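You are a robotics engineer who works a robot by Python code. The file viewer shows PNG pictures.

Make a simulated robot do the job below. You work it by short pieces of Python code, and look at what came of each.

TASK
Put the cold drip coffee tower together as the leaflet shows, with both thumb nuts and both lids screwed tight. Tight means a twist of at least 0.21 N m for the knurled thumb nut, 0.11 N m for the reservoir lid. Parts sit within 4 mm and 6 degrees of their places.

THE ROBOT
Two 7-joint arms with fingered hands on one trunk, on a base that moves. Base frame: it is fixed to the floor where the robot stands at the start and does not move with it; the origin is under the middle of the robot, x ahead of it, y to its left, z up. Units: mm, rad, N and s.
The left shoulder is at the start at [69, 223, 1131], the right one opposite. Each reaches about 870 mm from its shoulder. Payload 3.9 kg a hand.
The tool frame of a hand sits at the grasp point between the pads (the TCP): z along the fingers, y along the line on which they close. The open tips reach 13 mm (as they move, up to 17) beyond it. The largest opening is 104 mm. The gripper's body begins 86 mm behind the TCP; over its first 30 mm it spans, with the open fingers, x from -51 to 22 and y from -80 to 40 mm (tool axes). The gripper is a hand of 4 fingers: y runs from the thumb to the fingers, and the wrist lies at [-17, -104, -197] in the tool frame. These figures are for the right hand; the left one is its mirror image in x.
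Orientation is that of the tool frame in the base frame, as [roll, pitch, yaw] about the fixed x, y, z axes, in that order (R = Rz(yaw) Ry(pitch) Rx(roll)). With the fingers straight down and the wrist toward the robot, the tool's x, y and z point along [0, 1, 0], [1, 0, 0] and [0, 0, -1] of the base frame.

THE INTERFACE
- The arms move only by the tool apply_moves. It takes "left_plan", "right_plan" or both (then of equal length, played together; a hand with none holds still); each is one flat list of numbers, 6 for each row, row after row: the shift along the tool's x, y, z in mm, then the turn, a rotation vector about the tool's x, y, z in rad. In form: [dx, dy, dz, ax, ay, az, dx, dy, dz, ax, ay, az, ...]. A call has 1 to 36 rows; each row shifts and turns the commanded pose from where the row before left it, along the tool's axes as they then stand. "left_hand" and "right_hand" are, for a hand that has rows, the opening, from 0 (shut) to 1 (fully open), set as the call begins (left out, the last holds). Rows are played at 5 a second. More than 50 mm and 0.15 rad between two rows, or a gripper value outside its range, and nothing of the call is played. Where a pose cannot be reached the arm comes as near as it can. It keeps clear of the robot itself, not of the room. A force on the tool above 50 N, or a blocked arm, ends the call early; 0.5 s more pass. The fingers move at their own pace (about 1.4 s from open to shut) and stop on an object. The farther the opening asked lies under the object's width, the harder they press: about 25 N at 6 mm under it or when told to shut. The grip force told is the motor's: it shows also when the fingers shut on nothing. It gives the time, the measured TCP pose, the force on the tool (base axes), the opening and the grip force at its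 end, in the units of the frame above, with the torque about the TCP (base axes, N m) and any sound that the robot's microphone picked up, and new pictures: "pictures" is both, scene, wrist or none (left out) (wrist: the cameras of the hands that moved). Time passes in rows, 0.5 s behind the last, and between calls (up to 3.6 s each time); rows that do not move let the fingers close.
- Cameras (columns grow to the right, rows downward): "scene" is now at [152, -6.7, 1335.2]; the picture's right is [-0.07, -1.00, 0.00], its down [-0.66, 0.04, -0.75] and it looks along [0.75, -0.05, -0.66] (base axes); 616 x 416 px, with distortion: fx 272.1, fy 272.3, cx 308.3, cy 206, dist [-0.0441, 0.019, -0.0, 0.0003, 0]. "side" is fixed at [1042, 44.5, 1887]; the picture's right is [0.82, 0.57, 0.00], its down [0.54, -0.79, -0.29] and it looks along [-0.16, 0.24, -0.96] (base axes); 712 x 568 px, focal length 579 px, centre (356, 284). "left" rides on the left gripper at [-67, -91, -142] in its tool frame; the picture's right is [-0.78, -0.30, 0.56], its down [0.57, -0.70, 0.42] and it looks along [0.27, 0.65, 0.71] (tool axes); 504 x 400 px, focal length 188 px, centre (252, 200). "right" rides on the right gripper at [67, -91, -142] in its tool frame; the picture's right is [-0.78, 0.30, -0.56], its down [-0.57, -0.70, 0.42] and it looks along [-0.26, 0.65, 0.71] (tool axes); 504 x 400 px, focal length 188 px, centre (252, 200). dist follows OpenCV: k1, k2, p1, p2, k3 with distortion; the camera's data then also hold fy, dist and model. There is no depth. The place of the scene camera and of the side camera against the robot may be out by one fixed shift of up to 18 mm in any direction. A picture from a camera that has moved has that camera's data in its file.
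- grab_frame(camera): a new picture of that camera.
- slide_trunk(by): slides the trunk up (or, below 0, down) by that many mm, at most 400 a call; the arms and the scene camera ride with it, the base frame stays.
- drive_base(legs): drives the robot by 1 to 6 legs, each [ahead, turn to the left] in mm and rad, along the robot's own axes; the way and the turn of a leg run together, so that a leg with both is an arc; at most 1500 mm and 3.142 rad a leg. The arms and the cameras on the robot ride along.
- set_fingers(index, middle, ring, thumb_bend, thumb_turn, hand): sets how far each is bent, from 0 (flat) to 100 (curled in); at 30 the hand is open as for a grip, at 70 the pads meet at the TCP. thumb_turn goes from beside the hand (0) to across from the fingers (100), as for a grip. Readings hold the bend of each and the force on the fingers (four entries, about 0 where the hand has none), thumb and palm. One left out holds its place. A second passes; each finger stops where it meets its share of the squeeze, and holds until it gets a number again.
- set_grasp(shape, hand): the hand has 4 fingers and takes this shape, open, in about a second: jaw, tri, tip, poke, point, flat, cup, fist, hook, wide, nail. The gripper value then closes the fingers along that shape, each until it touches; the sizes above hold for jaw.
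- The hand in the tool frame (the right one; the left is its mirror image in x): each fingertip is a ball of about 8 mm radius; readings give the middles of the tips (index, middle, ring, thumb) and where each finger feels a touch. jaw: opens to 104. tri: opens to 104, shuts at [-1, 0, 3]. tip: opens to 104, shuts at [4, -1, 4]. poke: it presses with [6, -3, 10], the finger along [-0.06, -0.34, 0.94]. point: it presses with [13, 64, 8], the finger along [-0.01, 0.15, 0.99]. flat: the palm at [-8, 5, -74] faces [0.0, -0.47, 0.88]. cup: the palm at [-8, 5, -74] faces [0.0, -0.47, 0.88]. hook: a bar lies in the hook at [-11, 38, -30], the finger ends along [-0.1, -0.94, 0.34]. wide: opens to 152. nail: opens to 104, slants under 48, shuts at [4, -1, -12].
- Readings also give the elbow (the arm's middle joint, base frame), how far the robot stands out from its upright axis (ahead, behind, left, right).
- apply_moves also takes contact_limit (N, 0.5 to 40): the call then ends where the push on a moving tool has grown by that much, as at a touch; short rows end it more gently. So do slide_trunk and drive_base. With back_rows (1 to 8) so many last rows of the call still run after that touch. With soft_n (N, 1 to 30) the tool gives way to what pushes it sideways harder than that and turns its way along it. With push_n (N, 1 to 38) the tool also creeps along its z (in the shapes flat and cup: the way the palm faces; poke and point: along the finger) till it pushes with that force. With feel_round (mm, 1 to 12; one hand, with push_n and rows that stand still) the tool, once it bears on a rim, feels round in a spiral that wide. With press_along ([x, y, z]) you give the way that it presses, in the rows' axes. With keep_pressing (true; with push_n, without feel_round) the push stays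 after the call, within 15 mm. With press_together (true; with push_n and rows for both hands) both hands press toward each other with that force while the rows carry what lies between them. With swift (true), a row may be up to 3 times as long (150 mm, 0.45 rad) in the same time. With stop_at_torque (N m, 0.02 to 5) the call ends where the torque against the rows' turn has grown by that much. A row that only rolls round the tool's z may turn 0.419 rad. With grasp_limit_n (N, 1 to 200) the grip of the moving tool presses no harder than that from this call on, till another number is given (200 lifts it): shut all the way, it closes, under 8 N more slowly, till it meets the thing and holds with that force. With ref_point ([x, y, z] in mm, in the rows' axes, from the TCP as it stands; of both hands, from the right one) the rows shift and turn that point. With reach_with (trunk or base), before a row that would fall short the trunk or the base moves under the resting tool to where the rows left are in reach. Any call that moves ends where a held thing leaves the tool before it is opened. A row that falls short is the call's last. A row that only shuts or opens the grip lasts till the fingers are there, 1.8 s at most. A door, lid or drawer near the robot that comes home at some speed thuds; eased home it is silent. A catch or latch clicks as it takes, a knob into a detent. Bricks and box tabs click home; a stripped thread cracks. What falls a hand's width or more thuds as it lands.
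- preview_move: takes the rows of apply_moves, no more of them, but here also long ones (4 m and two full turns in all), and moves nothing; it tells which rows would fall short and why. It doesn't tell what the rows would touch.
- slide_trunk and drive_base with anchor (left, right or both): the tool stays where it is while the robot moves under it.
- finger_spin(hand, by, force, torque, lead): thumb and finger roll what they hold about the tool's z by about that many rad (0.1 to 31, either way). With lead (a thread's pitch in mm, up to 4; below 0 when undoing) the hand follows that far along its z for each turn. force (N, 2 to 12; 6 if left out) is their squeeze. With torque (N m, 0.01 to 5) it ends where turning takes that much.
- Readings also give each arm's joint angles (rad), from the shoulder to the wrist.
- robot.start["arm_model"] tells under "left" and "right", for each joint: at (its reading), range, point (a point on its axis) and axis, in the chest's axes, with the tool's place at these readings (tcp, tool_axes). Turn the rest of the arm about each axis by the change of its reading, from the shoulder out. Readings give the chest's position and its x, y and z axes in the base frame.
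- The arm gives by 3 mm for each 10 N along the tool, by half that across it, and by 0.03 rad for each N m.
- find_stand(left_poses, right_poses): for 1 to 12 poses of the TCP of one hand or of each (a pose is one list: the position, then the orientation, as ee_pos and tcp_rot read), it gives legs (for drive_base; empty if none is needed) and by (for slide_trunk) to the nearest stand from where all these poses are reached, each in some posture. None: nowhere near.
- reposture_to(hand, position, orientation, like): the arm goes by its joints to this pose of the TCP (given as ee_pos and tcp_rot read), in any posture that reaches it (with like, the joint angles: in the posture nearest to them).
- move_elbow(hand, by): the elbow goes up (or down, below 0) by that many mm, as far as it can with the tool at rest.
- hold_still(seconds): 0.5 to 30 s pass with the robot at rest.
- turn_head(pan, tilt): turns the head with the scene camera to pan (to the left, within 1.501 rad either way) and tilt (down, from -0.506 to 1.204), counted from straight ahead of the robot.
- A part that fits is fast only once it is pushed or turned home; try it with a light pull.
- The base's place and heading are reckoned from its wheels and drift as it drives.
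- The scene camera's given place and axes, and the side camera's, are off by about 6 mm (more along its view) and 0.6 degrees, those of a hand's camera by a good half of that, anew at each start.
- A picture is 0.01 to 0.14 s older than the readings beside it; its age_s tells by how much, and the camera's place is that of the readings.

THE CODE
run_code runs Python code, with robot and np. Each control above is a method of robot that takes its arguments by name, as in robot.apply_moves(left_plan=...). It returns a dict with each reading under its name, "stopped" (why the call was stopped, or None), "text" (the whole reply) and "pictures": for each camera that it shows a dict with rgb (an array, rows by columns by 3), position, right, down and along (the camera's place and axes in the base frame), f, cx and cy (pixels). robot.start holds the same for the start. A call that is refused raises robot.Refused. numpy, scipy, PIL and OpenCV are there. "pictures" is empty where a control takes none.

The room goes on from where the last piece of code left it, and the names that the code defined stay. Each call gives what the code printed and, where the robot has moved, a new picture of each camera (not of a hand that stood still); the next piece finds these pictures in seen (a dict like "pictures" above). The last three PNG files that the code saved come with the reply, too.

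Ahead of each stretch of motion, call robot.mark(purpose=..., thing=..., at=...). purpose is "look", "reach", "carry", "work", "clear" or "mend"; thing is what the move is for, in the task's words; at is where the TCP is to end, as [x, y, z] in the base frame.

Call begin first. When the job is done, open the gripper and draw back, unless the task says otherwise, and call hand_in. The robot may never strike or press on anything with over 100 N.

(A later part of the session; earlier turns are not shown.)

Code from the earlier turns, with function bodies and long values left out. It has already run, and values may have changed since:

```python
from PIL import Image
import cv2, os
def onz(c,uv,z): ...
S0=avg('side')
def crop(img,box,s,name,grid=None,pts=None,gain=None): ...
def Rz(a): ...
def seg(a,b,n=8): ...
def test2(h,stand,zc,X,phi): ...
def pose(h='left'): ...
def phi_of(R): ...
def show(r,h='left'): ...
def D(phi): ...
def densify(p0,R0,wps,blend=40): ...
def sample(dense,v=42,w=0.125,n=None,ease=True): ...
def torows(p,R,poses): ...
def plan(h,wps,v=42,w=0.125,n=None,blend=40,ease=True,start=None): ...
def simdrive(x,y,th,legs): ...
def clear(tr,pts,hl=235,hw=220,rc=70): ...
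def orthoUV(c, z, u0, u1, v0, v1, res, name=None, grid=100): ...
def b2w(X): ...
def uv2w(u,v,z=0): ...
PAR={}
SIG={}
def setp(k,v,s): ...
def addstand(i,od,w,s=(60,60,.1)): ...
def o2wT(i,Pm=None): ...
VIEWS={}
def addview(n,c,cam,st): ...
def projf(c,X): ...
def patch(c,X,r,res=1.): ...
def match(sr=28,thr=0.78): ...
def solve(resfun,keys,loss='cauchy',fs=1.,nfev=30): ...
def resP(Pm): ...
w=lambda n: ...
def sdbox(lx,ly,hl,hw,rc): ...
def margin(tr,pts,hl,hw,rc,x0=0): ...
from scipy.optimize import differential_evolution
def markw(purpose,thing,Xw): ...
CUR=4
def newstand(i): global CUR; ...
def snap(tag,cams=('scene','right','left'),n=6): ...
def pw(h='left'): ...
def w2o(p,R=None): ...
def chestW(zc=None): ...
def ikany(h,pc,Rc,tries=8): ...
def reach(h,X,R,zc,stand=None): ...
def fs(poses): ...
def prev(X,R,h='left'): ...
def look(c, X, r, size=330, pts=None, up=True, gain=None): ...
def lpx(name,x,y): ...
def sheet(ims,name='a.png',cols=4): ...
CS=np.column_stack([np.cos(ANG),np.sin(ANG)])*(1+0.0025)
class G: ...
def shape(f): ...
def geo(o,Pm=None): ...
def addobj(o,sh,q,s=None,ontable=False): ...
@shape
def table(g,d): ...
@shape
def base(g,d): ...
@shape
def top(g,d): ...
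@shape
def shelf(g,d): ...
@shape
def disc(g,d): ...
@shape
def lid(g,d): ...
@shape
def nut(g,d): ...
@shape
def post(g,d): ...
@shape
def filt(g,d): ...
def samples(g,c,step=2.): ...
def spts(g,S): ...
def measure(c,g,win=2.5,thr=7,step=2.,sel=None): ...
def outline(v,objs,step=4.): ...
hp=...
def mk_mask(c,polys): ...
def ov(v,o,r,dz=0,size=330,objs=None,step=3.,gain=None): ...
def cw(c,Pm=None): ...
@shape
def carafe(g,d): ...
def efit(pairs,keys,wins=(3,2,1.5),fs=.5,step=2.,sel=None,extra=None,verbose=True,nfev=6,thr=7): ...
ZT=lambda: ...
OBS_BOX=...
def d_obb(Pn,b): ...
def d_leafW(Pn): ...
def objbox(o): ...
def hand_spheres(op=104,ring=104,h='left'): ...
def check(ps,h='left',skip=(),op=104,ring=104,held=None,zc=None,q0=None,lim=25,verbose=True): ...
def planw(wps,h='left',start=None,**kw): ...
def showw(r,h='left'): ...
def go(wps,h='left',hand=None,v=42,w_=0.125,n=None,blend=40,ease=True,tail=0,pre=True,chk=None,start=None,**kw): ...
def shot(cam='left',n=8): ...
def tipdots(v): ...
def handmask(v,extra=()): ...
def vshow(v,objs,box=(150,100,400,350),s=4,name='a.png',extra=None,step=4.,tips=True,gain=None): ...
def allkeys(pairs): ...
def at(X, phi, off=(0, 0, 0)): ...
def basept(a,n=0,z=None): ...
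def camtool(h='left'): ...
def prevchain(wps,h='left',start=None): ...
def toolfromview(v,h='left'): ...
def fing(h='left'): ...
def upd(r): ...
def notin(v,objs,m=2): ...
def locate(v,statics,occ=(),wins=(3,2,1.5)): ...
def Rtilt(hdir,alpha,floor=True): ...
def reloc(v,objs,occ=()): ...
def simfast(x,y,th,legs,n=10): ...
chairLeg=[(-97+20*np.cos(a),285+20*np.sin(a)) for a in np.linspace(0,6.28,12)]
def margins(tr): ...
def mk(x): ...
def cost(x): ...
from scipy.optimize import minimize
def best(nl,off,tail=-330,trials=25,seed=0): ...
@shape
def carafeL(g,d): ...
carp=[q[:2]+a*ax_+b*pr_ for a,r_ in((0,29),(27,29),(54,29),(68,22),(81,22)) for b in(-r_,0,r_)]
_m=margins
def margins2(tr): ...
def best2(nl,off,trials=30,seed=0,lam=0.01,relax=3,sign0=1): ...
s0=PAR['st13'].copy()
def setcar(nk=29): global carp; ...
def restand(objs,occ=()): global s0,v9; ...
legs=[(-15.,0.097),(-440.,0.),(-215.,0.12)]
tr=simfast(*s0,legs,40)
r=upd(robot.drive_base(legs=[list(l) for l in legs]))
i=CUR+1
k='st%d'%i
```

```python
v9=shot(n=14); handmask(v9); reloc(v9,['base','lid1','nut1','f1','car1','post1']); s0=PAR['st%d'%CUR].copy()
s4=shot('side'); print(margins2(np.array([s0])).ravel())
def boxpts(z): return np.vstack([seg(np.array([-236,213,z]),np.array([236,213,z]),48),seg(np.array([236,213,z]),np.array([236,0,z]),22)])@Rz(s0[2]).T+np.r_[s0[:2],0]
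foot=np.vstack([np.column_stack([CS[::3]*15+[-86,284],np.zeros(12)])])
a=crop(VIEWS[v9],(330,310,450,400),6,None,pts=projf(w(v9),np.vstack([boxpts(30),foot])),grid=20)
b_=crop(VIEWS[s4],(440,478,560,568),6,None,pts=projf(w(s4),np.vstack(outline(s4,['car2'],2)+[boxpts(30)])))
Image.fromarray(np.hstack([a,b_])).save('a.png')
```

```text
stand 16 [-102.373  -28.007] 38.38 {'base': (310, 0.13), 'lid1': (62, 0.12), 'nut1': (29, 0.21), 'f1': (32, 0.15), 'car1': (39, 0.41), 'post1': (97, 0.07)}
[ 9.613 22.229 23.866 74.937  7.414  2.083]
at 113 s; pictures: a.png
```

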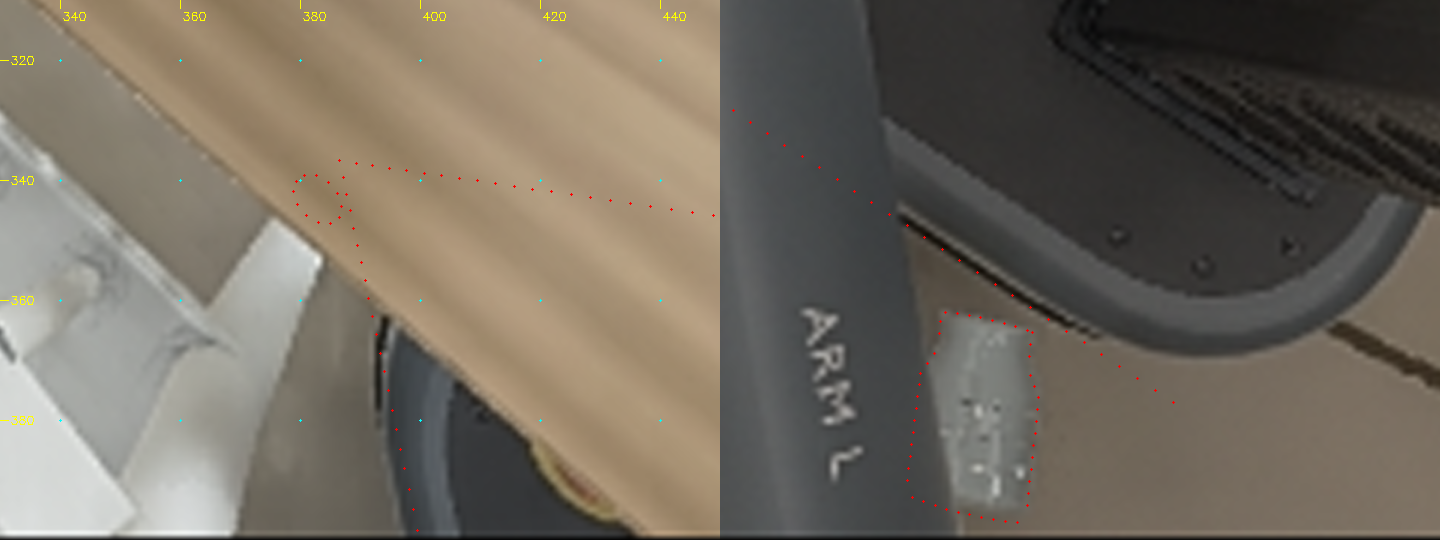

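```python
LC=np.array([7,-241.]); setcar(25)
def margins2(tr): return np.vstack([_m(tr),np.linalg.norm(tr[:,:2]-LC,axis=1)-240])
print(margins2(np.array([s0])).ravel())
def best3(nl,trials=20,lam=.02,off=(0,2,4,8,0,0)):
    rng=np.random.default_rng(0); res=[]; sc=np.tile([100,0.3],nl)
    def build(x): return mk(x[:2*nl]*sc)+[(-60,0),(-60,0),(-60,0),(-120,0),(-130,0)]
    def con(x):
        M=margins2(simfast(*s0,build(x),10))-np.array(off)[:,None]-x[-1]*10; M[5,:5]=np.maximum(M[5,:5],1); M[:5,:10*nl-3]-=2; return M[:,1:].ravel()/10
    bnd=[(0,1.1),(-1,1)]+[(-1.1,1.1),(-2.8,2.8)]*(nl-1)+[(-3,3)]
    for t_ in range(trials):
        x0=np.r_[np.column_stack([rng.uniform(.2,.7,nl)*(-1)**(np.arange(nl)//rng.integers(1,3)),rng.uniform(-1,1,nl)]).ravel(),0]; x0[1]*=.1
        s=minimize(lambda x:-x[-1]+lam*(x[:-1]**2).sum(),x0,bounds=bnd,constraints=dict(type='ineq',fun=con),method='SLSQP',options=dict(maxiter=80))
        if con(s.x).min()>-0.03: res.append((s.fun,s.x))
    res.sort(key=lambda a:a[0]); x=res[0][1]; legs=build(x); tr=simfast(*s0,legs,30); M=margins2(tr); print(np.round(legs[:nl],3).tolist(),M[:,15:].min(1).round(1))
    for i in range(0,30*(nl+3)+1,30): print('   ',tr[i,:2].round(0),np.degrees(tr[i,2]).round(1),M[:,i].round(0))
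    return legs
LG={nl:best3(nl) for nl in (2,3,4)}
```

```text
[ 9.613 22.229 23.866 74.937  8.902 -0.566]
[[75.448, 0.045], [15.557, -0.072]] [ 2.3 15.4 20.1  8.3  0.3  0.3]
    [-102.  -28.] 38.4 [10. 22. 24. 75.  9. -1.]
    [-44.  20.] 41.0 [ 2. 15. 20. 14. 18. 26.]
    [-32.  30.] 36.9 [10. 23. 29.  8. 10. 34.]
    [-80.  -6.] 36.9 [10. 23. 29. 56.  0. 11.]
    [-128.  -42.] 36.9 [ 10.  23.  29. 104.   0.   1.]
    [-176.  -78.] 36.9 [ 35.  36.  29. 150.   0.   5.]
[[10.515, 0.037], [69.664, -0.0], [7.643, -0.058]] [ 2.6 15.6 22.1 10.6  0.6  0.5]
    [-102.  -28.] 38.4 [10. 22. 24. 75.  9. -1.]
    [-94. -21.] 40.5 [ 3. 16. 22. 63. 15.  2.]
    [-41.  24.] 40.5 [ 3. 16. 22. 11. 15. 29.]
    [-35.  29.] 37.1 [ 9. 21. 29. 11. 10. 33.]
    [-83.  -8.] 37.1 [ 9. 21. 29. 59.  1. 10.]
    [-131.  -44.] 37.1 [  9.  21.  29. 106.   1.   1.]
    [-179.  -80.] 37.1 [ 38.  38.  29. 150.   1.   6.]
[[12.556, 0.036], [67.113, 0.0], [20.102, -0.14], [-31.815, 0.086]] [ 2.8 15.8 22.1 10.8  0.8  0.8]
    [-102.  -28.] 38.4 [10. 22. 24. 75.  9. -1.]
    [-93. -20.] 40.4 [ 3. 16. 22. 61. 15.  2.]
    [-42.  23.] 40.4 [ 3. 16. 22. 11. 15. 29.]
    [-25.  35.] 32.4 [16. 28. 39. 12.  6. 38.]
    [-52.  17.] 37.3 [ 8. 20. 30. 27.  1. 25.]
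    [-99. -19.] 37.3 [ 8. 20. 30. 75.  1.  6.]
    [-147.  -56.] 37.3 [ 10.  20.  30. 122.   1.   1.]
    [-195.  -92.] 37.3 [ 56.  49.  30. 150.   1.  11.]
at 113 s; pictures: none, as the robot has not moved
```

```python
hT=np.radians(38.3); nT=np.array([-np.sin(hT),np.cos(hT)]); print('now',nT@s0[:2],'scanner needs',nT@LC+240,'carafe',min(nT@p for p in carp)-213,'chair',min(nT@np.array(p) for p in chairLeg)-213)
def best4(nl,target,trials=30,lam=.15):
    rng=np.random.default_rng(1); res=[]; sc=np.tile([100,0.3],nl)
    def con(x):
        tr=simfast(*s0,mk(x[:-1]*sc),10); M=margins2(tr)-np.array([-3,2,4,6,0,0])[:,None]-x[-1]*10; M[5,:6]=np.maximum(M[5,:6],1); M[:,:2]=np.maximum(M[:,:2],1); return M[:,1:].ravel()/10
    def eq(x): e=simfast(*s0,mk(x[:-1]*sc),2)[-1]; return np.array([(nT@e[:2]-target)/10,(e[2]-hT)*10])
    bnd=[(0,1.1),(-.3,.1)]+[(-1.1,1.1),(-2.8,2.8)]*(nl-1)+[(-3,.7)]
    for t_ in range(trials):
        x0=np.r_[.4,0,np.column_stack([rng.uniform(-.7,.7,nl-1),rng.uniform(-1.5,1.5,nl-1)]).ravel(),0]
        s=minimize(lambda x:-x[-1]+lam*.1*(x[:-1]**2).sum(),x0,bounds=bnd,constraints=[dict(type='ineq',fun=con),dict(type='eq',fun=eq)],method='SLSQP',options=dict(maxiter=80))
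        if con(s.x).min()>-0.03 and np.abs(eq(s.x)).max()<.02: res.append((s.fun,s.x))
    res.sort(key=lambda a:a[0]); x=res[0][1]; legs=mk(x[:-1]*sc); tr=simfast(*s0,legs+[(-500,0)],40); M=margins2(tr); print(np.round(legs,3).tolist(),M[:,15:40*nl].min(1).round(1),M[:,40*nl:].min(1).round(1))
    for i in range(0,40*nl+1,40): print('   ',tr[i,:2].round(0),np.degrees(tr[i,2]).round(1),M[:,i].round(0))
    return legs
LG={nl:best4(nl,48.7) for nl in (4,5)}
```

```text
now 41.469275644678994 scanner needs 46.53044147896102 carafe 50.130519701694936 chair 51.36582640508652
[[82.211, 0.0], [54.988, -0.374], [-6.773, -0.25], [-46.341, 0.623]] [ 4.3 14.5 23.9 11.6 -0.4  7.3] [ 2.7 15.3 31.2 11.7  1.4  2.2]
    [-102.  -28.] 38.4 [10. 22. 24. 75.  9. -1.]
    [-38.  23.] 38.4 [10. 22. 24. 13. 14. 28.]
    [10. 48.] 17.0 [25. 33. 62. 12. 92. 49.]
    [ 4. 47.] 2.6 [  9.  14.  72.  50. 110.  48.]
    [-39.  31.] 38.3 [ 3. 15. 31. 12. 11. 36.]
[[78.729, 0.029], [66.093, -0.453], [-18.289, -0.101], [-39.076, 0.507], [-12.805, 0.016]] [ 2.7 15.3 21.5 11.7 -0.2  7. ] [ 2.7 15.3 31.2 20.1  1.4  2.2]
    [-102.  -28.] 38.4 [10. 22. 24. 75.  9. -1.]
    [-41.  22.] 40.0 [ 5. 18. 21. 13. 15. 27.]
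    [17. 52.] 14.1 [ 21.  29.  67.  12. 106.  53.]
    [-1. 48.] 8.3 [16. 22. 72. 42. 98. 49.]
    [-37.  33.] 37.4 [ 4. 17. 33. 12.  7. 37.]
    [-47.  25.] 38.3 [ 3. 15. 31. 20.  6. 32.]
at 113 s; pictures: none, as the robot has not moved
```

```python
legs=[(80.,0.),(57.,-0.374),(-5.,-0.2),(-42.,0.54)]; tr=simfast(*s0,legs,40); print(margins2(tr)[:,10:].min(1).round(1),tr[-1,:2],np.degrees(tr[-1,2]),nT@tr[-1,:2])
r=upd(robot.drive_base(legs=[list(l) for l in legs])); showw(r)
restand(['base','lid1','nut1','f1','car1']); print(nT@s0[:2],margins2(np.array([s0])).ravel())
for h in (37,37.5,38,38.5,39,39.5):
    print(h,[margins2(simfast(*s0,[(d,np.radians(h)-s0[2]),(-400,0)],80)).min(1).round(1)[[0,4,5]].tolist() for d in (0,-15,-30)])
```

```text
[ 8.8 19.6 23.9 10.2  2.   4.1] [-33.116  32.165] 36.43592418791184 45.76672457750434
t 117.4 l p [ 218.2  446.3 1080.7] phi 54.7 tilt [-0.1 -0.1] F [-0.4 -0.3  0.9] T [0.01 0.03 0.01] w 80.1 gf 0.1 elb [-196.  421. 1224.] q [-0.26  0.82 -0.52  2.44 -0.09 -1.5   1.27] zc 1430.3
   > stopped in leg 2: the robot was blocked (base on something outside, left, 0.08 m up); the commanded pose is now the measured one
odo [-16.526  35.756   0.497]
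stand 17 [-17.853  35.806] 28.03 {'base': (258, 0.11), 'lid1': (71, 0.15), 'nut1': (28, 0.21), 'f1': (35, 0.24), 'car1': (40, 0.36)}
39.16470344070823 [24.2   34.678 43.663 14.561 28.004 37.92 ]
37 [[14.1, 4.8, -4.0], [13.0, 3.6, -2.8], [11.8, 2.4, -1.6]]
37.5 [[13.4, 7.2, -5.3], [12.2, 5.9, -4.0], [10.9, 3.2, -2.8]]
38 [[12.7, 9.5, -6.6], [11.4, 7.4, -5.3], [10.1, 3.6, -4.0]]
38.5 [[11.9, 11.9, -7.9], [10.5, 7.6, -6.5], [9.2, 3.9, -5.2]]
39 [[11.1, 12.5, -9.2], [9.7, 7.8, -7.8], [8.3, 4.2, -6.4]]
39.5 [[10.3, 12.6, -10.6], [8.8, 8.0, -9.1], [7.3, 4.5, -7.6]]
at 117 s; pictures: scene, right, left, side
```

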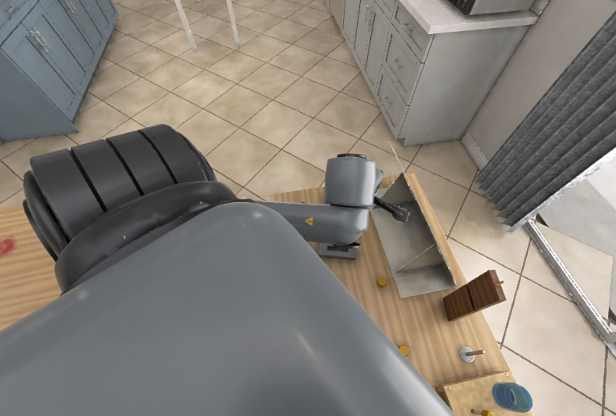

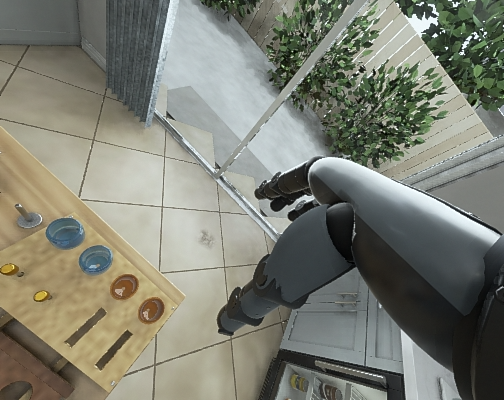

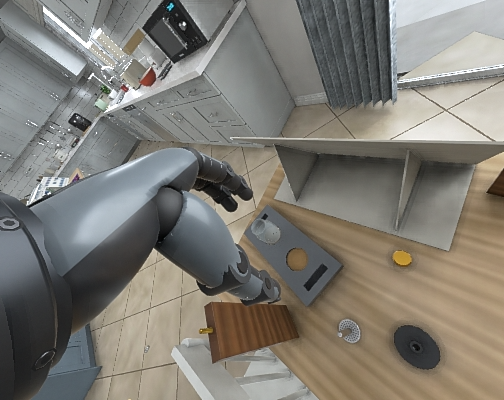

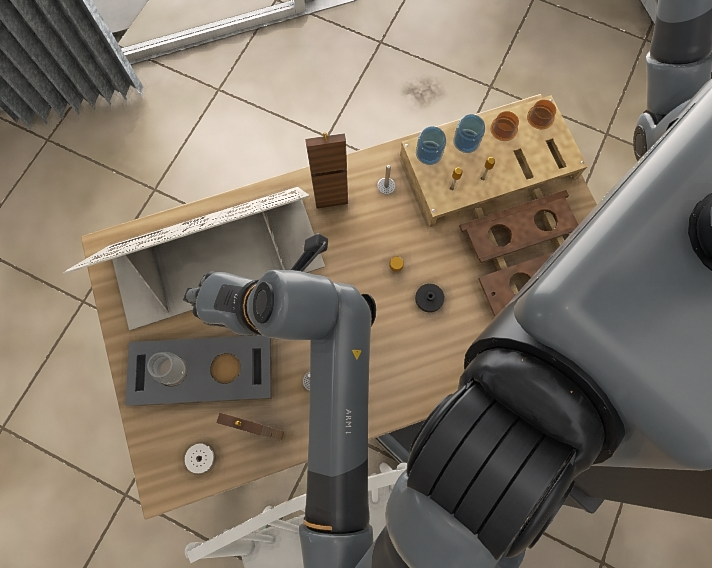

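```python
FOOT=np.array([-86,284.])
def margins2(tr): return np.vstack([_m(tr),np.linalg.norm(tr[:,:2]-LC,axis=1)-240,np.linalg.norm(tr[:,:2]-FOOT,axis=1)-257])
legs=[(-22.,0.165),(-68.,0.)]; tr=simfast(*s0,legs,40); print(margins2(tr).min(1).round(1),tr[-1,:2],np.degrees(tr[-1,2]),margins2(tr)[:,-1].round(1))
r=upd(robot.drive_base(legs=[list(l) for l in legs])); showw(r)
restand(['base','lid1','nut1','f1','car1']); print(margins2(np.array([s0])).ravel())
if r['stopped'] is None:
    r=upd(robot.drive_base(legs=[[0.,-0.2]])); showw(r)
    restand(['base','lid1','nut1','f1','car1']); print(margins2(np.array([s0])).ravel())
s4=shot('side'); _=crop(VIEWS[s4],(430,478,550,568),5,'a.png',pts=projf(w(s4),np.vstack(outline(s4,['car2'],2))))
```

```text
[11.6 24.1 25.5 12.7  5.1  3.8  0.4] [-90.295 -17.46 ] 37.480849877915894 [11.6 24.1 25.5 65.4  5.3  3.8 44.5]
t 124.7 l p [  75.6  424.4 1081.5] phi 63.5 tilt [-0.1 -0.1] F [-1.  -0.3  0.5] T [ 0.01 -0.01 -0.03] w 80.1 gf 0.2 elb [-327.  335. 1224.] q [-0.26  0.82 -0.52  2.44 -0.09 -1.5   1.27] zc 1431.6
odo [-86.309 -14.62    0.649]
stand 18 [-86.8   -16.132] 37.38 {'base': (274, 0.1), 'lid1': (64, 0.1), 'nut1': (29, 0.23), 'f1': (31, 0.17), 'car1': (40, 0.28)}
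[13.003 25.428 24.502 62.032  5.991  3.647 43.133]
t 127.4 l p [  79.6  422.  1080.9] phi 63.2 tilt [-0.1 -0.1] F [-0.5 -0.7  0. ] T [ 0.    0.01 -0.02] w 80.1 gf 0.1 elb [-327.  334. 1227.] q [-0.26  0.82 -0.52  2.44 -0.09 -1.5   1.27] zc 1430.8
   > stopped in leg 1: the robot was blocked (base on something outside, left, 0.03 m up); the commanded pose is now the measured one
odo [-86.8   -16.132   0.643]
stand 19 [-87.552 -15.274] 36.72 {'base': (274, 0.09), 'lid1': (63, 0.09), 'nut1': (29, 0.27), 'f1': (31, 0.13), 'car1': (38, 0.38)}
[13.785 26.085 26.244 64.197  2.703  4.729 42.278]
at 127 s; pictures: scene, right, left, side, a.png
```

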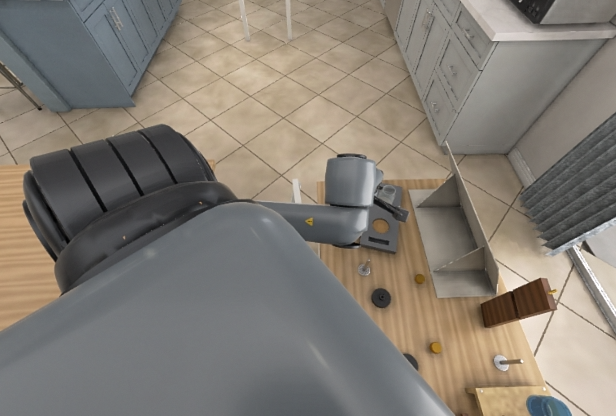

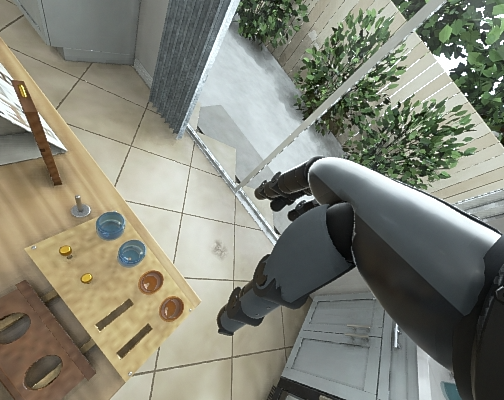

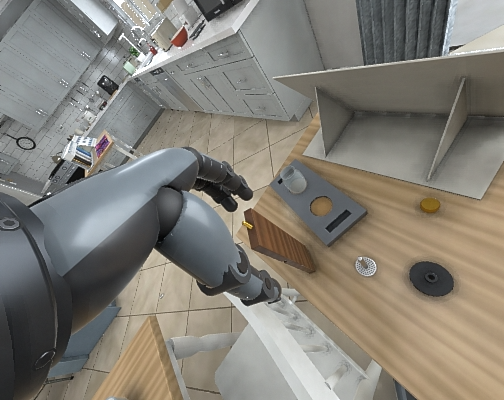

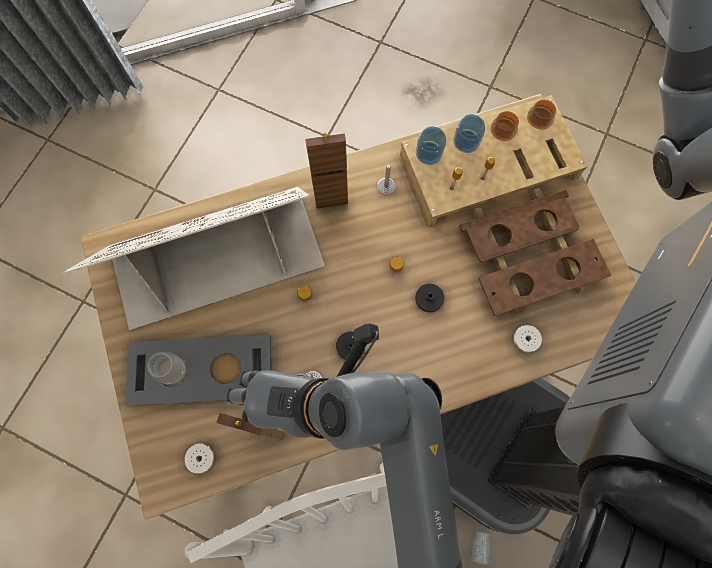

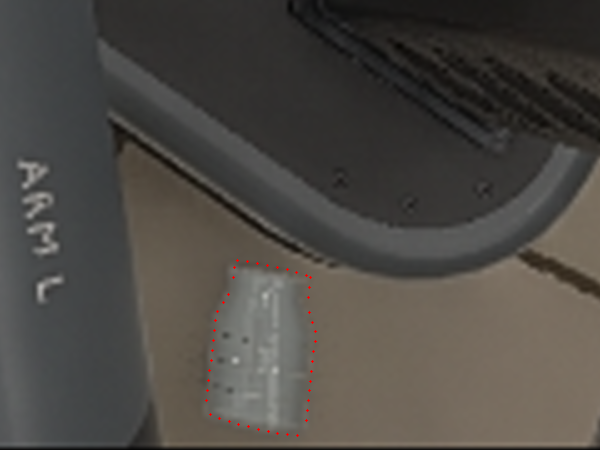

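```python
def carfit():
    s=shot('side'); PAR_=PAR['o_car2'].copy(); setp('o_car2',PAR_,[20,20,.01,.3]); st=efit([(s,'car2')],['o_car2'],wins=(2.5,2,1.5),thr=5,verbose=False); setcar(25); return s,st
def linemargins():
    M=margins2(simfast(*s0,[(-450,0)],90)); return M[4].min(),M[5].min()
for it in range(6):
    s4,st=carfit(); cm,sm=linemargins(); print('carafe',PAR['o_car2'].round(2),st,'carafe margin %.1f scanner margin %.1f'%(cm,sm))
    if sm>1.0 and cm>3.5: break
    if it==5: break
    r=upd(robot.drive_base(legs=[[0.,-0.09]])); print(r['stopped'])
    restand(['base','lid1','nut1','f1','car1'])
    if r['stopped'] is None or '0.0' not in r['stopped'] or 'scanner' in r['stopped']: 
        s4,st=carfit(); print(PAR['o_car2'],linemargins()); break
_=crop(VIEWS[s4],(430,478,550,568),5,'a.png',pts=projf(w(s4),np.vstack(outline(s4,['car2'],2))))
```

```text
carafe [-432.04  109.88   28.6    -0.5 ] {('S44', 'car2'): (34, 0.22)} carafe margin 6.6 scanner margin -2.5
None
odo [-89.787 -13.512   0.55 ]
stand 20 [-89.324 -12.279] 31.54 {'base': (253, 0.09), 'lid1': (59, 0.09), 'nut1': (26, 0.17), 'f1': (30, 0.34), 'car1': (38, 0.42)}
[-422.839  111.888   28.6     -0.536] (np.float64(-18.69127252919526), np.float64(5.332231748451136))
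at 129 s; pictures: scene, right, left, side, a.png
```

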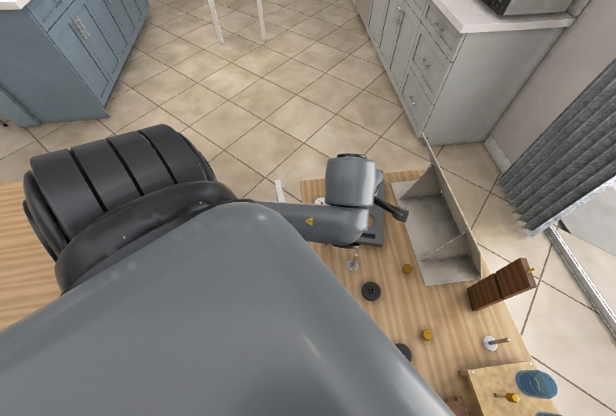

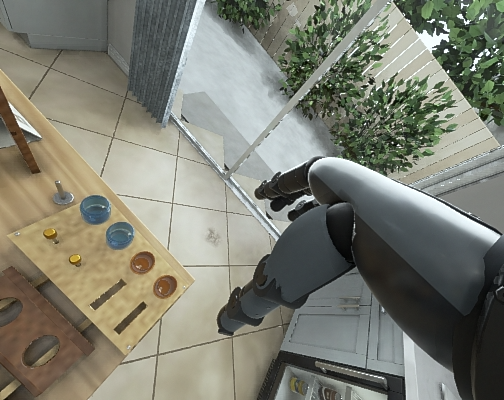

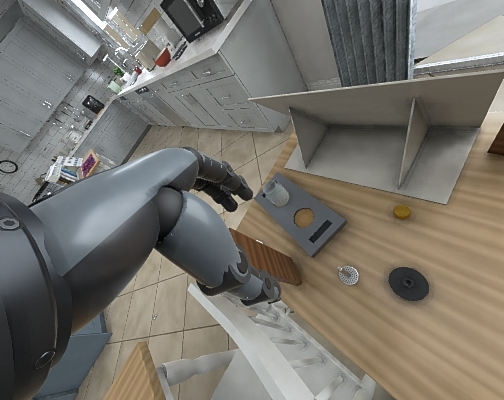

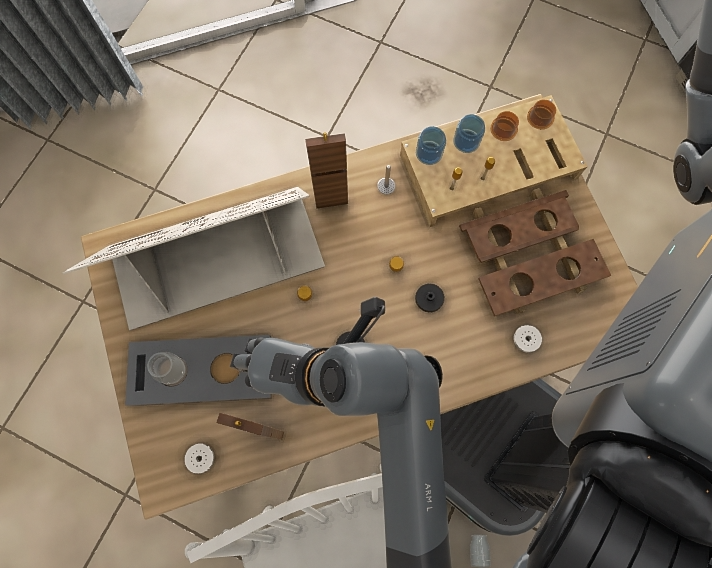

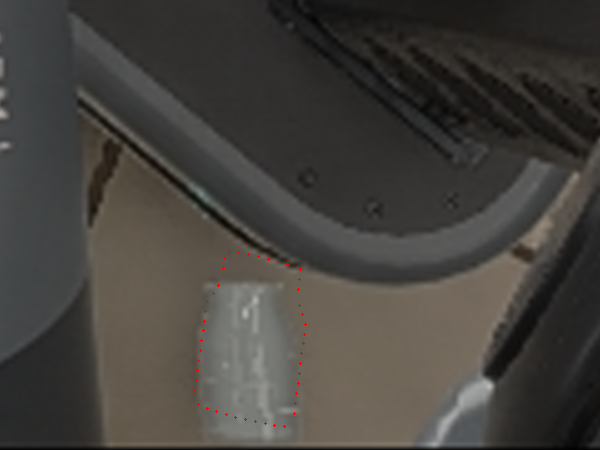

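```python
c=w(s4); B=onz(c,(480,563),29); N=onz(c,(478.8,534.5),33); PAR['o_car2'][:]=[B[0],B[1],28.6,np.arctan2(*(N-B)[1::-1])]; print(PAR['o_car2'])
s4,st=carfit(); print(PAR['o_car2'],st)
legs=[(-90.,0.12),(-520.,0.11)]; tr=simfast(*s0,legs,60); M=margins2(tr); print(M.min(1).round(1),M[4,::10].round(0),tr[-1,:2],np.degrees(tr[-1,2]))
r=upd(robot.drive_base(legs=[list(l) for l in legs])); showw(r)
i=CUR+1; newstand(i); k='st%d'%i; PAR[k][2]=(PAR[k][2]+np.pi)%(2*np.pi)-np.pi; SIG[k][0][2]=PAR[k][2]; print('odo',PAR[k][:2],np.degrees(PAR[k][2]))
```

```text
[-430.612  110.391   28.6     -0.337]
[-426.023  108.356   28.6     -0.338] {('S47', 'car2'): (37, 0.31)}
[  6.9  16.3  32.5  77.7 -15.    3.9  39.3] [-15. -11.  -8.  -5.  -3.  -1.   1.   1.   0.  -2.  38. 116. 198.] [-551.887 -408.679] 44.71748095194065
t 131.6 l p [  96.6  402.2 1080.8] phi 59.0 tilt [-0.1 -0. ] F [-0.9 -0.   0.3] T [-0.01 -0.01  0.  ] w 80.1 gf 0.1 elb [-313.  346. 1225.] q [-0.26  0.82 -0.52  2.44 -0.09 -1.5   1.27] zc 1429.8
   > stopped in leg 1: the robot was blocked (the scanner: something stands in the base's way); the commanded pose is now the measured one
odo [-103.252  -26.952] 32.79995881321955
at 132 s; pictures: scene, right, left, side
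```

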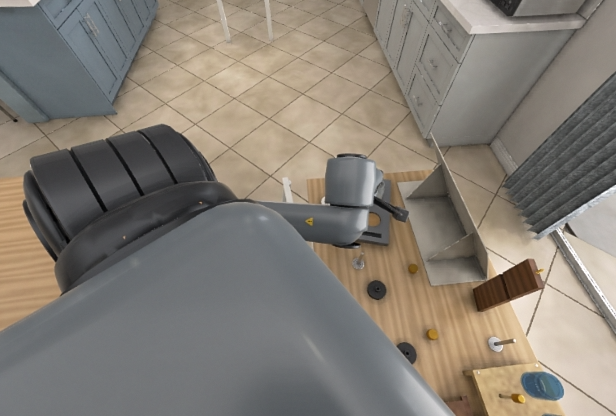

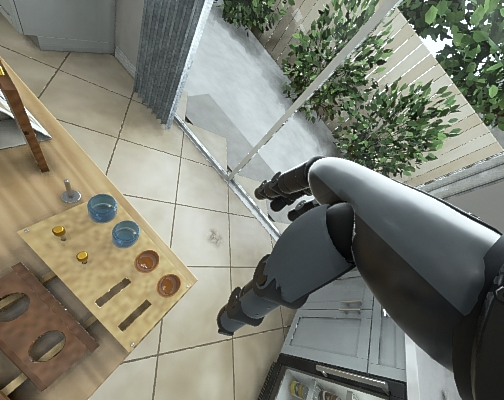

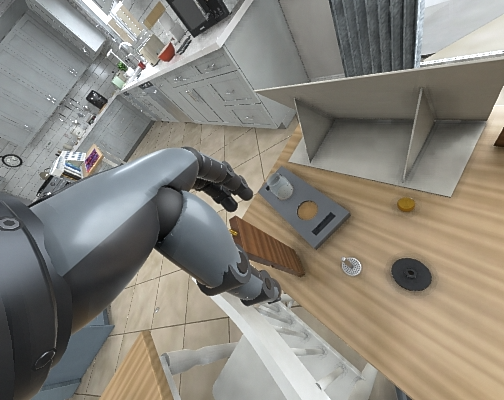

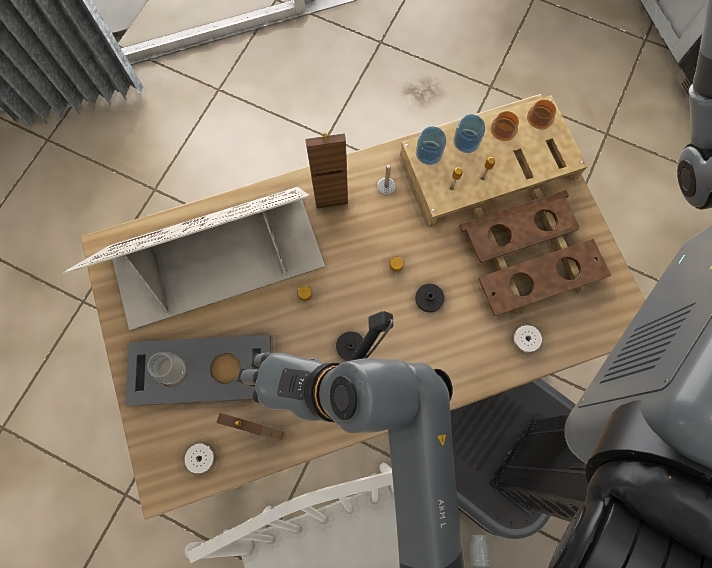

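```python
r=upd(robot.drive_base(legs=[[6.,-0.16]])); print(r['stopped'])
restand(['base','lid1','nut1','f1','car1']); print(margins2(np.array([s0])).ravel(), 'tangent',np.degrees(np.arctan2(LC[0]-s0[0],s0[1]-LC[1])))
s4=shot('side'); _=crop(VIEWS[s4],(430,478,550,568),5,'a.png',grid=10)
```

```text
None
odo [-97.132 -19.333   0.412]
stand 22 [-95.578 -19.951] 23.65 {'base': (191, 0.1), 'lid1': (53, 0.09), 'nut1': (23, 0.27), 'f1': (31, 0.24), 'car1': (20, 0.6)}
[ 46.91   56.378  30.693 100.546 -29.122   3.69   47.102] tangent 24.893773146482143
at 134 s; pictures: scene, right, left, side, a.png
```

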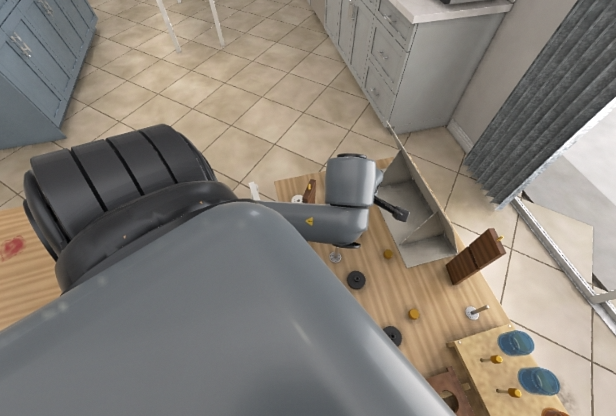

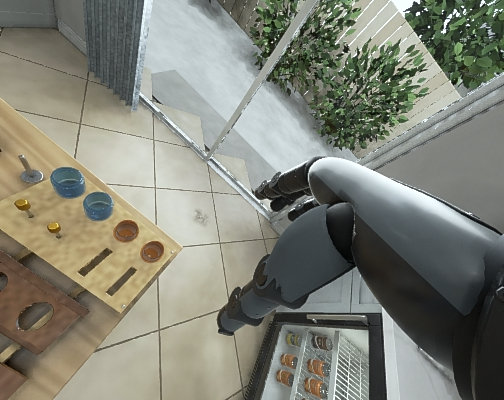

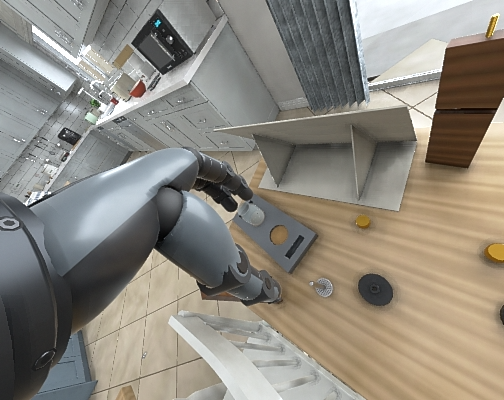

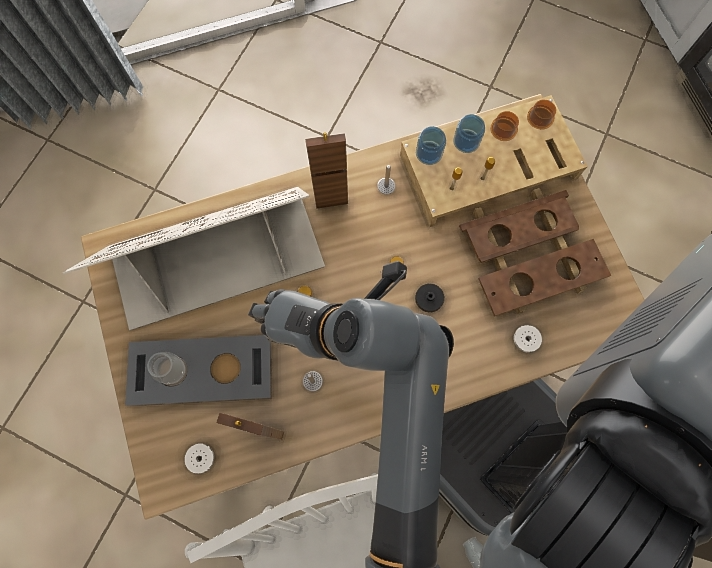

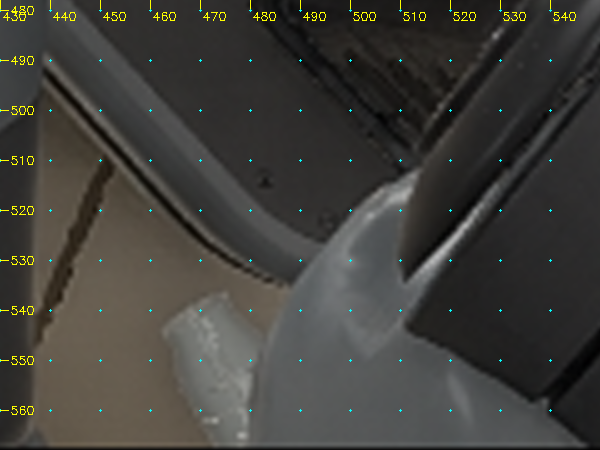

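```python
c=w(s4); N=onz(c,(468.7,540.5),45); B=onz(c,(480,566),29); print(N,B)
yaw=np.arctan2(*(N-B)[1::-1]); Nc=onz(c,(468.7,540.5),29+12); PAR['o_car2'][:]=[Nc[0]-81*np.cos(yaw),Nc[1]-81*np.sin(yaw),28.6,yaw]; setcar(25); print(PAR['o_car2'],np.degrees(yaw))
_=crop(VIEWS[s4],(430,478,550,568),5,'a.png',pts=projf(w(s4),np.vstack(outline(s4,['car2'],2))))
def margins2(tr): return np.vstack([_m(tr),np.linalg.norm(tr[:,:2]-LC,axis=1)-240,np.linalg.norm(tr[:,:2]-FOOT,axis=1)-257,np.linalg.norm(tr[:,None,:2]-np.array(carp)[None],axis=2).min(1)-241])
print(margins2(np.array([s0])).ravel())
def mk3(x): return [(x[0],x[1]),(x[2],x[3]),(x[4],x[5])]
def cost(x):
    tr=simfast(*s0,mk3(x),16); M=margins2(tr); e=tr[-1]; M[4]+=5; M[5]-=0; M[0]+=5
    return -M[:,10:].min()+0.02*np.hypot(e[0]+560,e[1]+400)+10*abs(e[2]-0.8)
s=differential_evolution(cost,[(-80,-20),(0,.3),(-250,-30),(0,.7),(-550,-200),(-.4,.3)],seed=2,maxiter=120,popsize=12,tol=1e-4,polish=False)
legs=[[float(a),float(b)] for a,b in mk3(s.x)]; tr=simfast(*s0,legs,30); M=margins2(tr); print(np.round(legs,3).tolist(),M.min(1).round(1))
for i in range(0,91,10): print('   ',tr[i,:2].round(0),np.degrees(tr[i,2]).round(1),M[:,i].round(0))
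```

```text
[-360.368  120.729   45.   ] [-438.039  113.471   29.   ]
[-441.756  112.685   28.6      0.093] 5.338546950341218
[ 46.91   56.378  30.693 100.546  -2.76    3.69   47.102  43.722]
[[-77.709, 0.3], [-249.463, 0.0], [-272.457, 0.087]] [  5.6  11.6  30.7 100.5  -2.8   3.7  47.1   5. ]
    [-96. -20.] 23.7 [ 47.  56.  31. 101.  -3.   4.  47.  44.]
    [-119.  -32.] 29.4 [ 32.  43.  32. 112.  14.   4.  60.  28.]
    [-141.  -45.] 35.1 [ 12.  24.  34. 121.  26.   5.  77.  16.]
    [-161.  -61.] 40.8 [ 20.  16.  35. 128.  33.   6.  96.   9.]
    [-224. -116.] 40.8 [102.  70.  35. 158.  33.  23. 166.   8.]
    [-287. -170.] 40.8 [185. 125.  35. 194.  33.  62. 239.  33.]
    [-350. -224.] 40.8 [269. 179.  46. 248.  33. 117. 316.  74.]
    [-418. -285.] 42.5 [365. 238. 114. 315.  57. 187. 401. 128.]
    [-484. -347.] 44.2 [462. 300. 185. 394. 116. 262. 489. 192.]
    [-548. -411.] 45.8 [558. 364. 264. 479. 202. 340. 578. 266.]
at 134 s; pictures: a.png
```

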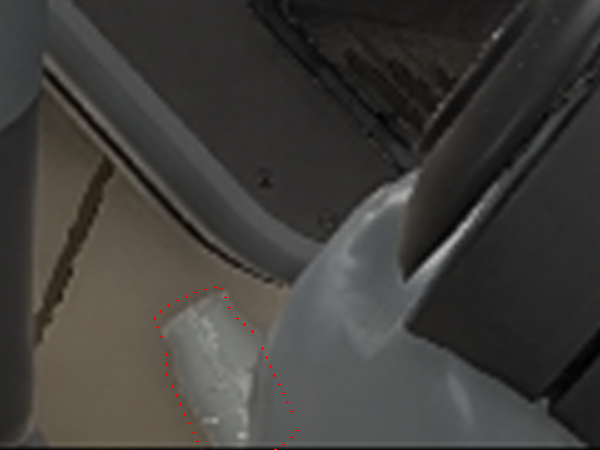

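```python
legs=[(-85.,0.27),(-120.,0.08),(-400.,0.03)]; tr=simfast(*s0,legs,40); M=margins2(tr); print(M[:,8:].min(1).round(1),tr[-1,:2],np.degrees(tr[-1,2]))
r=upd(robot.drive_base(legs=[list(l) for l in legs])); showw(r)
i=CUR+1; newstand(i); k='st%d'%i; PAR[k][2]=(PAR[k][2]+np.pi)%(2*np.pi)-np.pi; SIG[k][0][2]=PAR[k][2]; print('odo',PAR[k][:2],np.degrees(PAR[k][2]))
```

```text
[  9.4  15.9  31.5 110.3   6.8   4.2  55.2   2. ] [-542.874 -424.106] 45.42265437497955
t 138.8 l p [-451.3   26.6 1082.4] phi 72.6 tilt [-0.1 -0.1] F [-0.3 -0.2  1.2] T [-0.01 -0.03 -0.01] w 80.1 gf 0.1 elb [-834. -121. 1227.] q [-0.26  0.82 -0.53  2.44 -0.09 -1.5   1.27] zc 1430.3
odo [-545.055 -432.701] 46.40729994600571
at 139 s; pictures: scene, right, left, side
```

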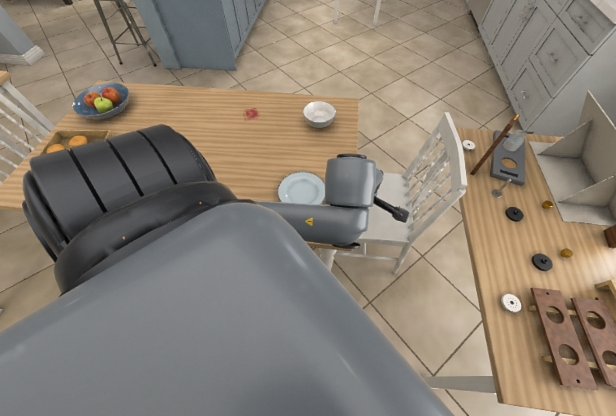

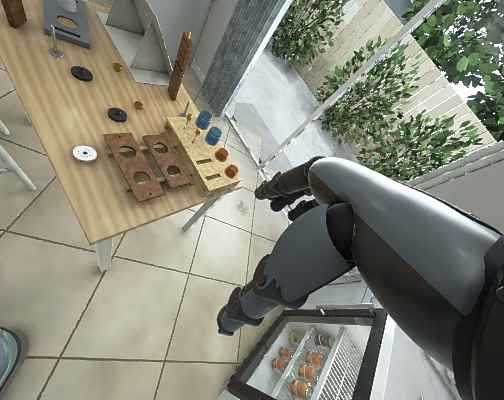

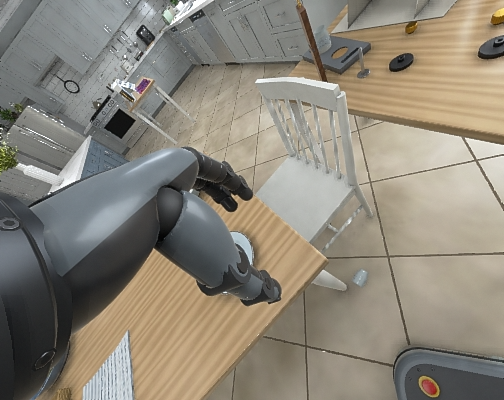

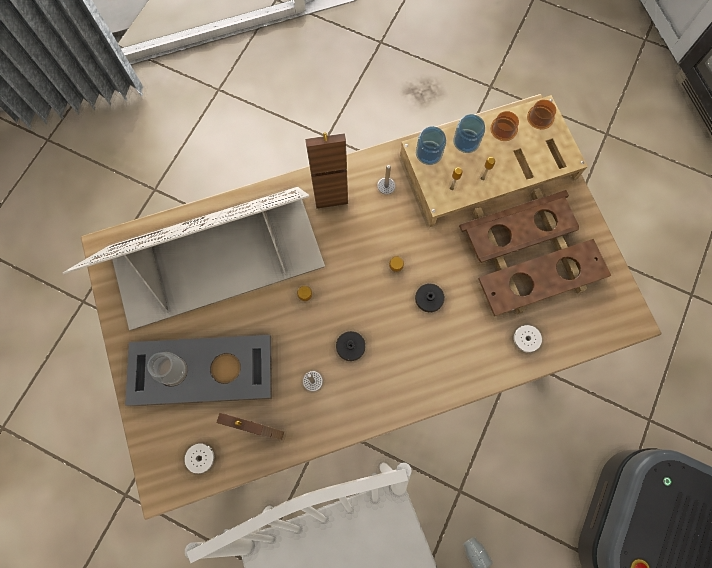

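```python
v9=shot(n=12); handmask(v9); r9=shot('right',8); mk_mask(VIEWS[r9],[hp*[-1,1]+[503,0]]); s4=shot('side')
k='st%d'%CUR
st=efit([(v9,o) for o in ('lid1','f1','post1','base','nut2','lid2','table')]+[(r9,o) for o in ('lid1','lid2','top','shelf','disc2','nut1','nut2','post2','table')],[k,'v_'+v9,'v_'+r9],wins=(6,4,2.5,1.5),fs=.4); print(st); s0=PAR[k].copy()
print(efit([(s4,'car2'),(v9,'car2')],['o_car2'],wins=(3,2.5,1.5),thr=5))
a=crop(VIEWS[s4],(440,508,520,568),7,None,pts=projf(w(s4),np.vstack(outline(s4,['car2'],2)))); b_=crop(VIEWS[v9],(315,245,395,305),7,None,pts=projf(w(v9),np.vstack(outline(v9,['car2'],2))))
Image.fromarray(np.hstack([a,b_])).save('a.png')
for box in [(370,455,430,500),(180,530,240,566)]:
    x0,y0,x1,y1=box; print(cv2.phaseCorrelate(S0['rgb'][y0:y1,x0:x1].mean(2),VIEWS[s4]['rgb'][y0:y1,x0:x1].mean(2)))
print('t2 corner',onz(w(v9),(328,259),767),'t2 foot',onz(w(v9),(344,288),0),'chair foot',onz(w(v9),(370.5,216),0))
```

```text
st23 [-541.284 -427.187    0.799]
{('L50', 'lid1'): (35, 0.07), ('L50', 'f1'): (35, 0.25), ('L50', 'post1'): (95, 0.15), ('L50', 'base'): (199, 0.1), ('L50', 'nut2'): (14, 0.27), ('L50', 'lid2'): (28, 0.09), ('L50', 'table'): (93, 0.23), ('R51', 'lid1'): (30, 0.14), ('R51', 'lid2'): (28, 0.15), ('R51', 'top'): (202, 0.16), ('R51', 'shelf'): (118, 0.17), ('R51', 'disc2'): (37, 0.1), ('R51', 'nut1'): (15, 0.22), ('R51', 'nut2'): (14, 0.08), ('R51', 'post2'): (79, 0.12), ('R51', 'table'): (90, 0.15)}
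  o_car2 [-447.326  110.345   28.6      0.17 ]
{('S52', 'car2'): (26, 0.3), ('L50', 'car2'): (24, 0.87)}
((-0.993117270852018, -0.09611160576077893), 0.5606850274241847)
((-0.5636880258722385, -0.11285239366384303), 0.6946034321809559)
t2 corner [-421.158   64.774  767.   ] t2 foot [-505.038  139.185    0.   ] chair foot [-87.172 282.726   0.   ]
at 139 s; pictures: a.png
```

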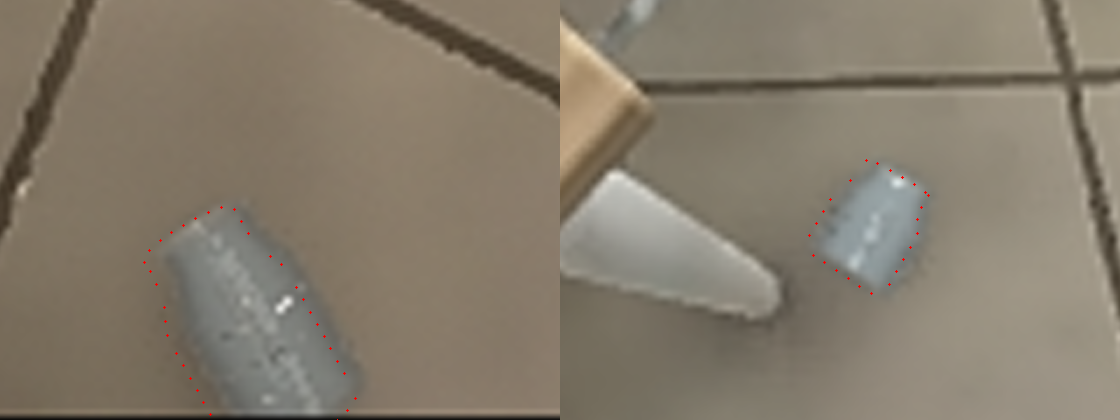

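```python
setp('o_car2',[-447,104,28.6,0.19],[20,20,.01,.3]); print(efit([(s4,'car2'),(v9,'car2')],['o_car2'],wins=(2,1.5,1.2),thr=5))
OBS_BOX.update({'t2top':((-1221,465,715),(800,400,55),0),'t2leg':((-505,152,400),(36,36,300),0),'t2foot':((-505,150,50),(24,24,50),0),'seat':((-330,480,230),(215,222,235),0),'floor':((0,0,-50),(3000,3000,50),0),'tleg':((37,-265,350),(30,30,350),0)})
q=PAR['o_car2']; AL=52; yawd=np.degrees(q[3]); Rg=Rtilt(yawd,AL); hv=np.array([np.cos(q[3]),np.sin(q[3]),0]); Gp=q[:3]+hv*38-Rg@[0.5,-1,3]
pre=Gp-Rg[:,2]*95; print(Gp,pre)
ZL=570; dz=1430-ZL
mid=np.array([-275,-10,200.]); Rm=Rtilt(-5,70)
rows,ps=planw([(mid+[0,0,dz],Rm)]); q1=check(ps,op=84,ring=0,skip=('car2',),lim=60)
for zc in range(1430,ZL-1,-86): 
    check([(mid+[0,0,zc-ZL],Rm)],q0=q1,zc=zc,op=84,ring=0,skip=('car2',),lim=60,verbose=zc<1100 and zc>650)
rows,ps=planw([(pre+[5,-10,10],Rg,30),(pre,Rg),(Gp,Rg)],start=(mid,Rm)); q2=check(ps,q0=q1,zc=ZL,op=84,ring=0,skip=('car2',),lim=60)
Ru=Rtilt(yawd+180,AL,False); up1=np.array([-290,-10,230.])
rows,ps=planw([(Gp+[10,-5,70],Rg,40),(up1,Ru)],start=(Gp,Rg)); q3=check(ps,q0=q2,zc=ZL,op=56,ring=0,skip=('car2',),lim=60)
```

```text
o_car2 [-446.044  102.752   28.6      0.184]
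{('S52', 'car2'): (29, 0.27), ('L50', 'car2'): (25, 0.56)}
[-406.662  111.083   30.656] [-349.158  121.764  105.517]
rows 6 ikfail [3, 4, 5] q [ 0.3   0.02 -0.72  1.61 -0.53 -1.98  1.15] elbow [-563. -159. 1159.] near {}
rows 1 ikfail [0] q [ 0.29 -0.   -0.7   1.61 -0.56 -1.98  1.13] elbow [-562. -165.  814.] near {}
rows 1 ikfail [0] q [ 0.29 -0.   -0.7   1.61 -0.56 -1.98  1.13] elbow [-562. -165.  728.] near {}
rows 1 ikfail [0] q [ 0.29 -0.   -0.7   1.61 -0.56 -1.98  1.13] elbow [-562. -165.  642.] near {}
rows 1 ikfail [0] q [ 0.29 -0.   -0.7   1.61 -0.56 -1.98  1.13] elbow [-562. -165.  556.] near {}
rows 1 ikfail [0] q [ 0.29 -0.   -0.7   1.61 -0.56 -1.98  1.13] elbow [-562. -165.  470.] near {}
rows 1 ikfail [0] q [ 0.29 -0.   -0.7   1.61 -0.56 -1.98  1.13] elbow [-562. -165.  384.] near {}
rows 9 ikfail [0] q [ 0.35  0.12 -0.54  0.96 -0.43 -1.73  1.29] elbow [-571. -124.  307.] near {('hand', 't2leg'): (43, 8), ('hand', 't2foot'): (36, 8), ('hand', 'floor'): (12, 8)}
rows 16 ikfail [] q [-0.44  0.17 -0.63  2.09 -0.87 -0.86  2.06] elbow [-746. -280.  300.] near {('hand', 't2leg'): (34, 1), ('hand', 't2foot'): (40, 0), ('hand', 'floor'): (33, 0)}
at 139 s; pictures: none, as the robot has not moved
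```

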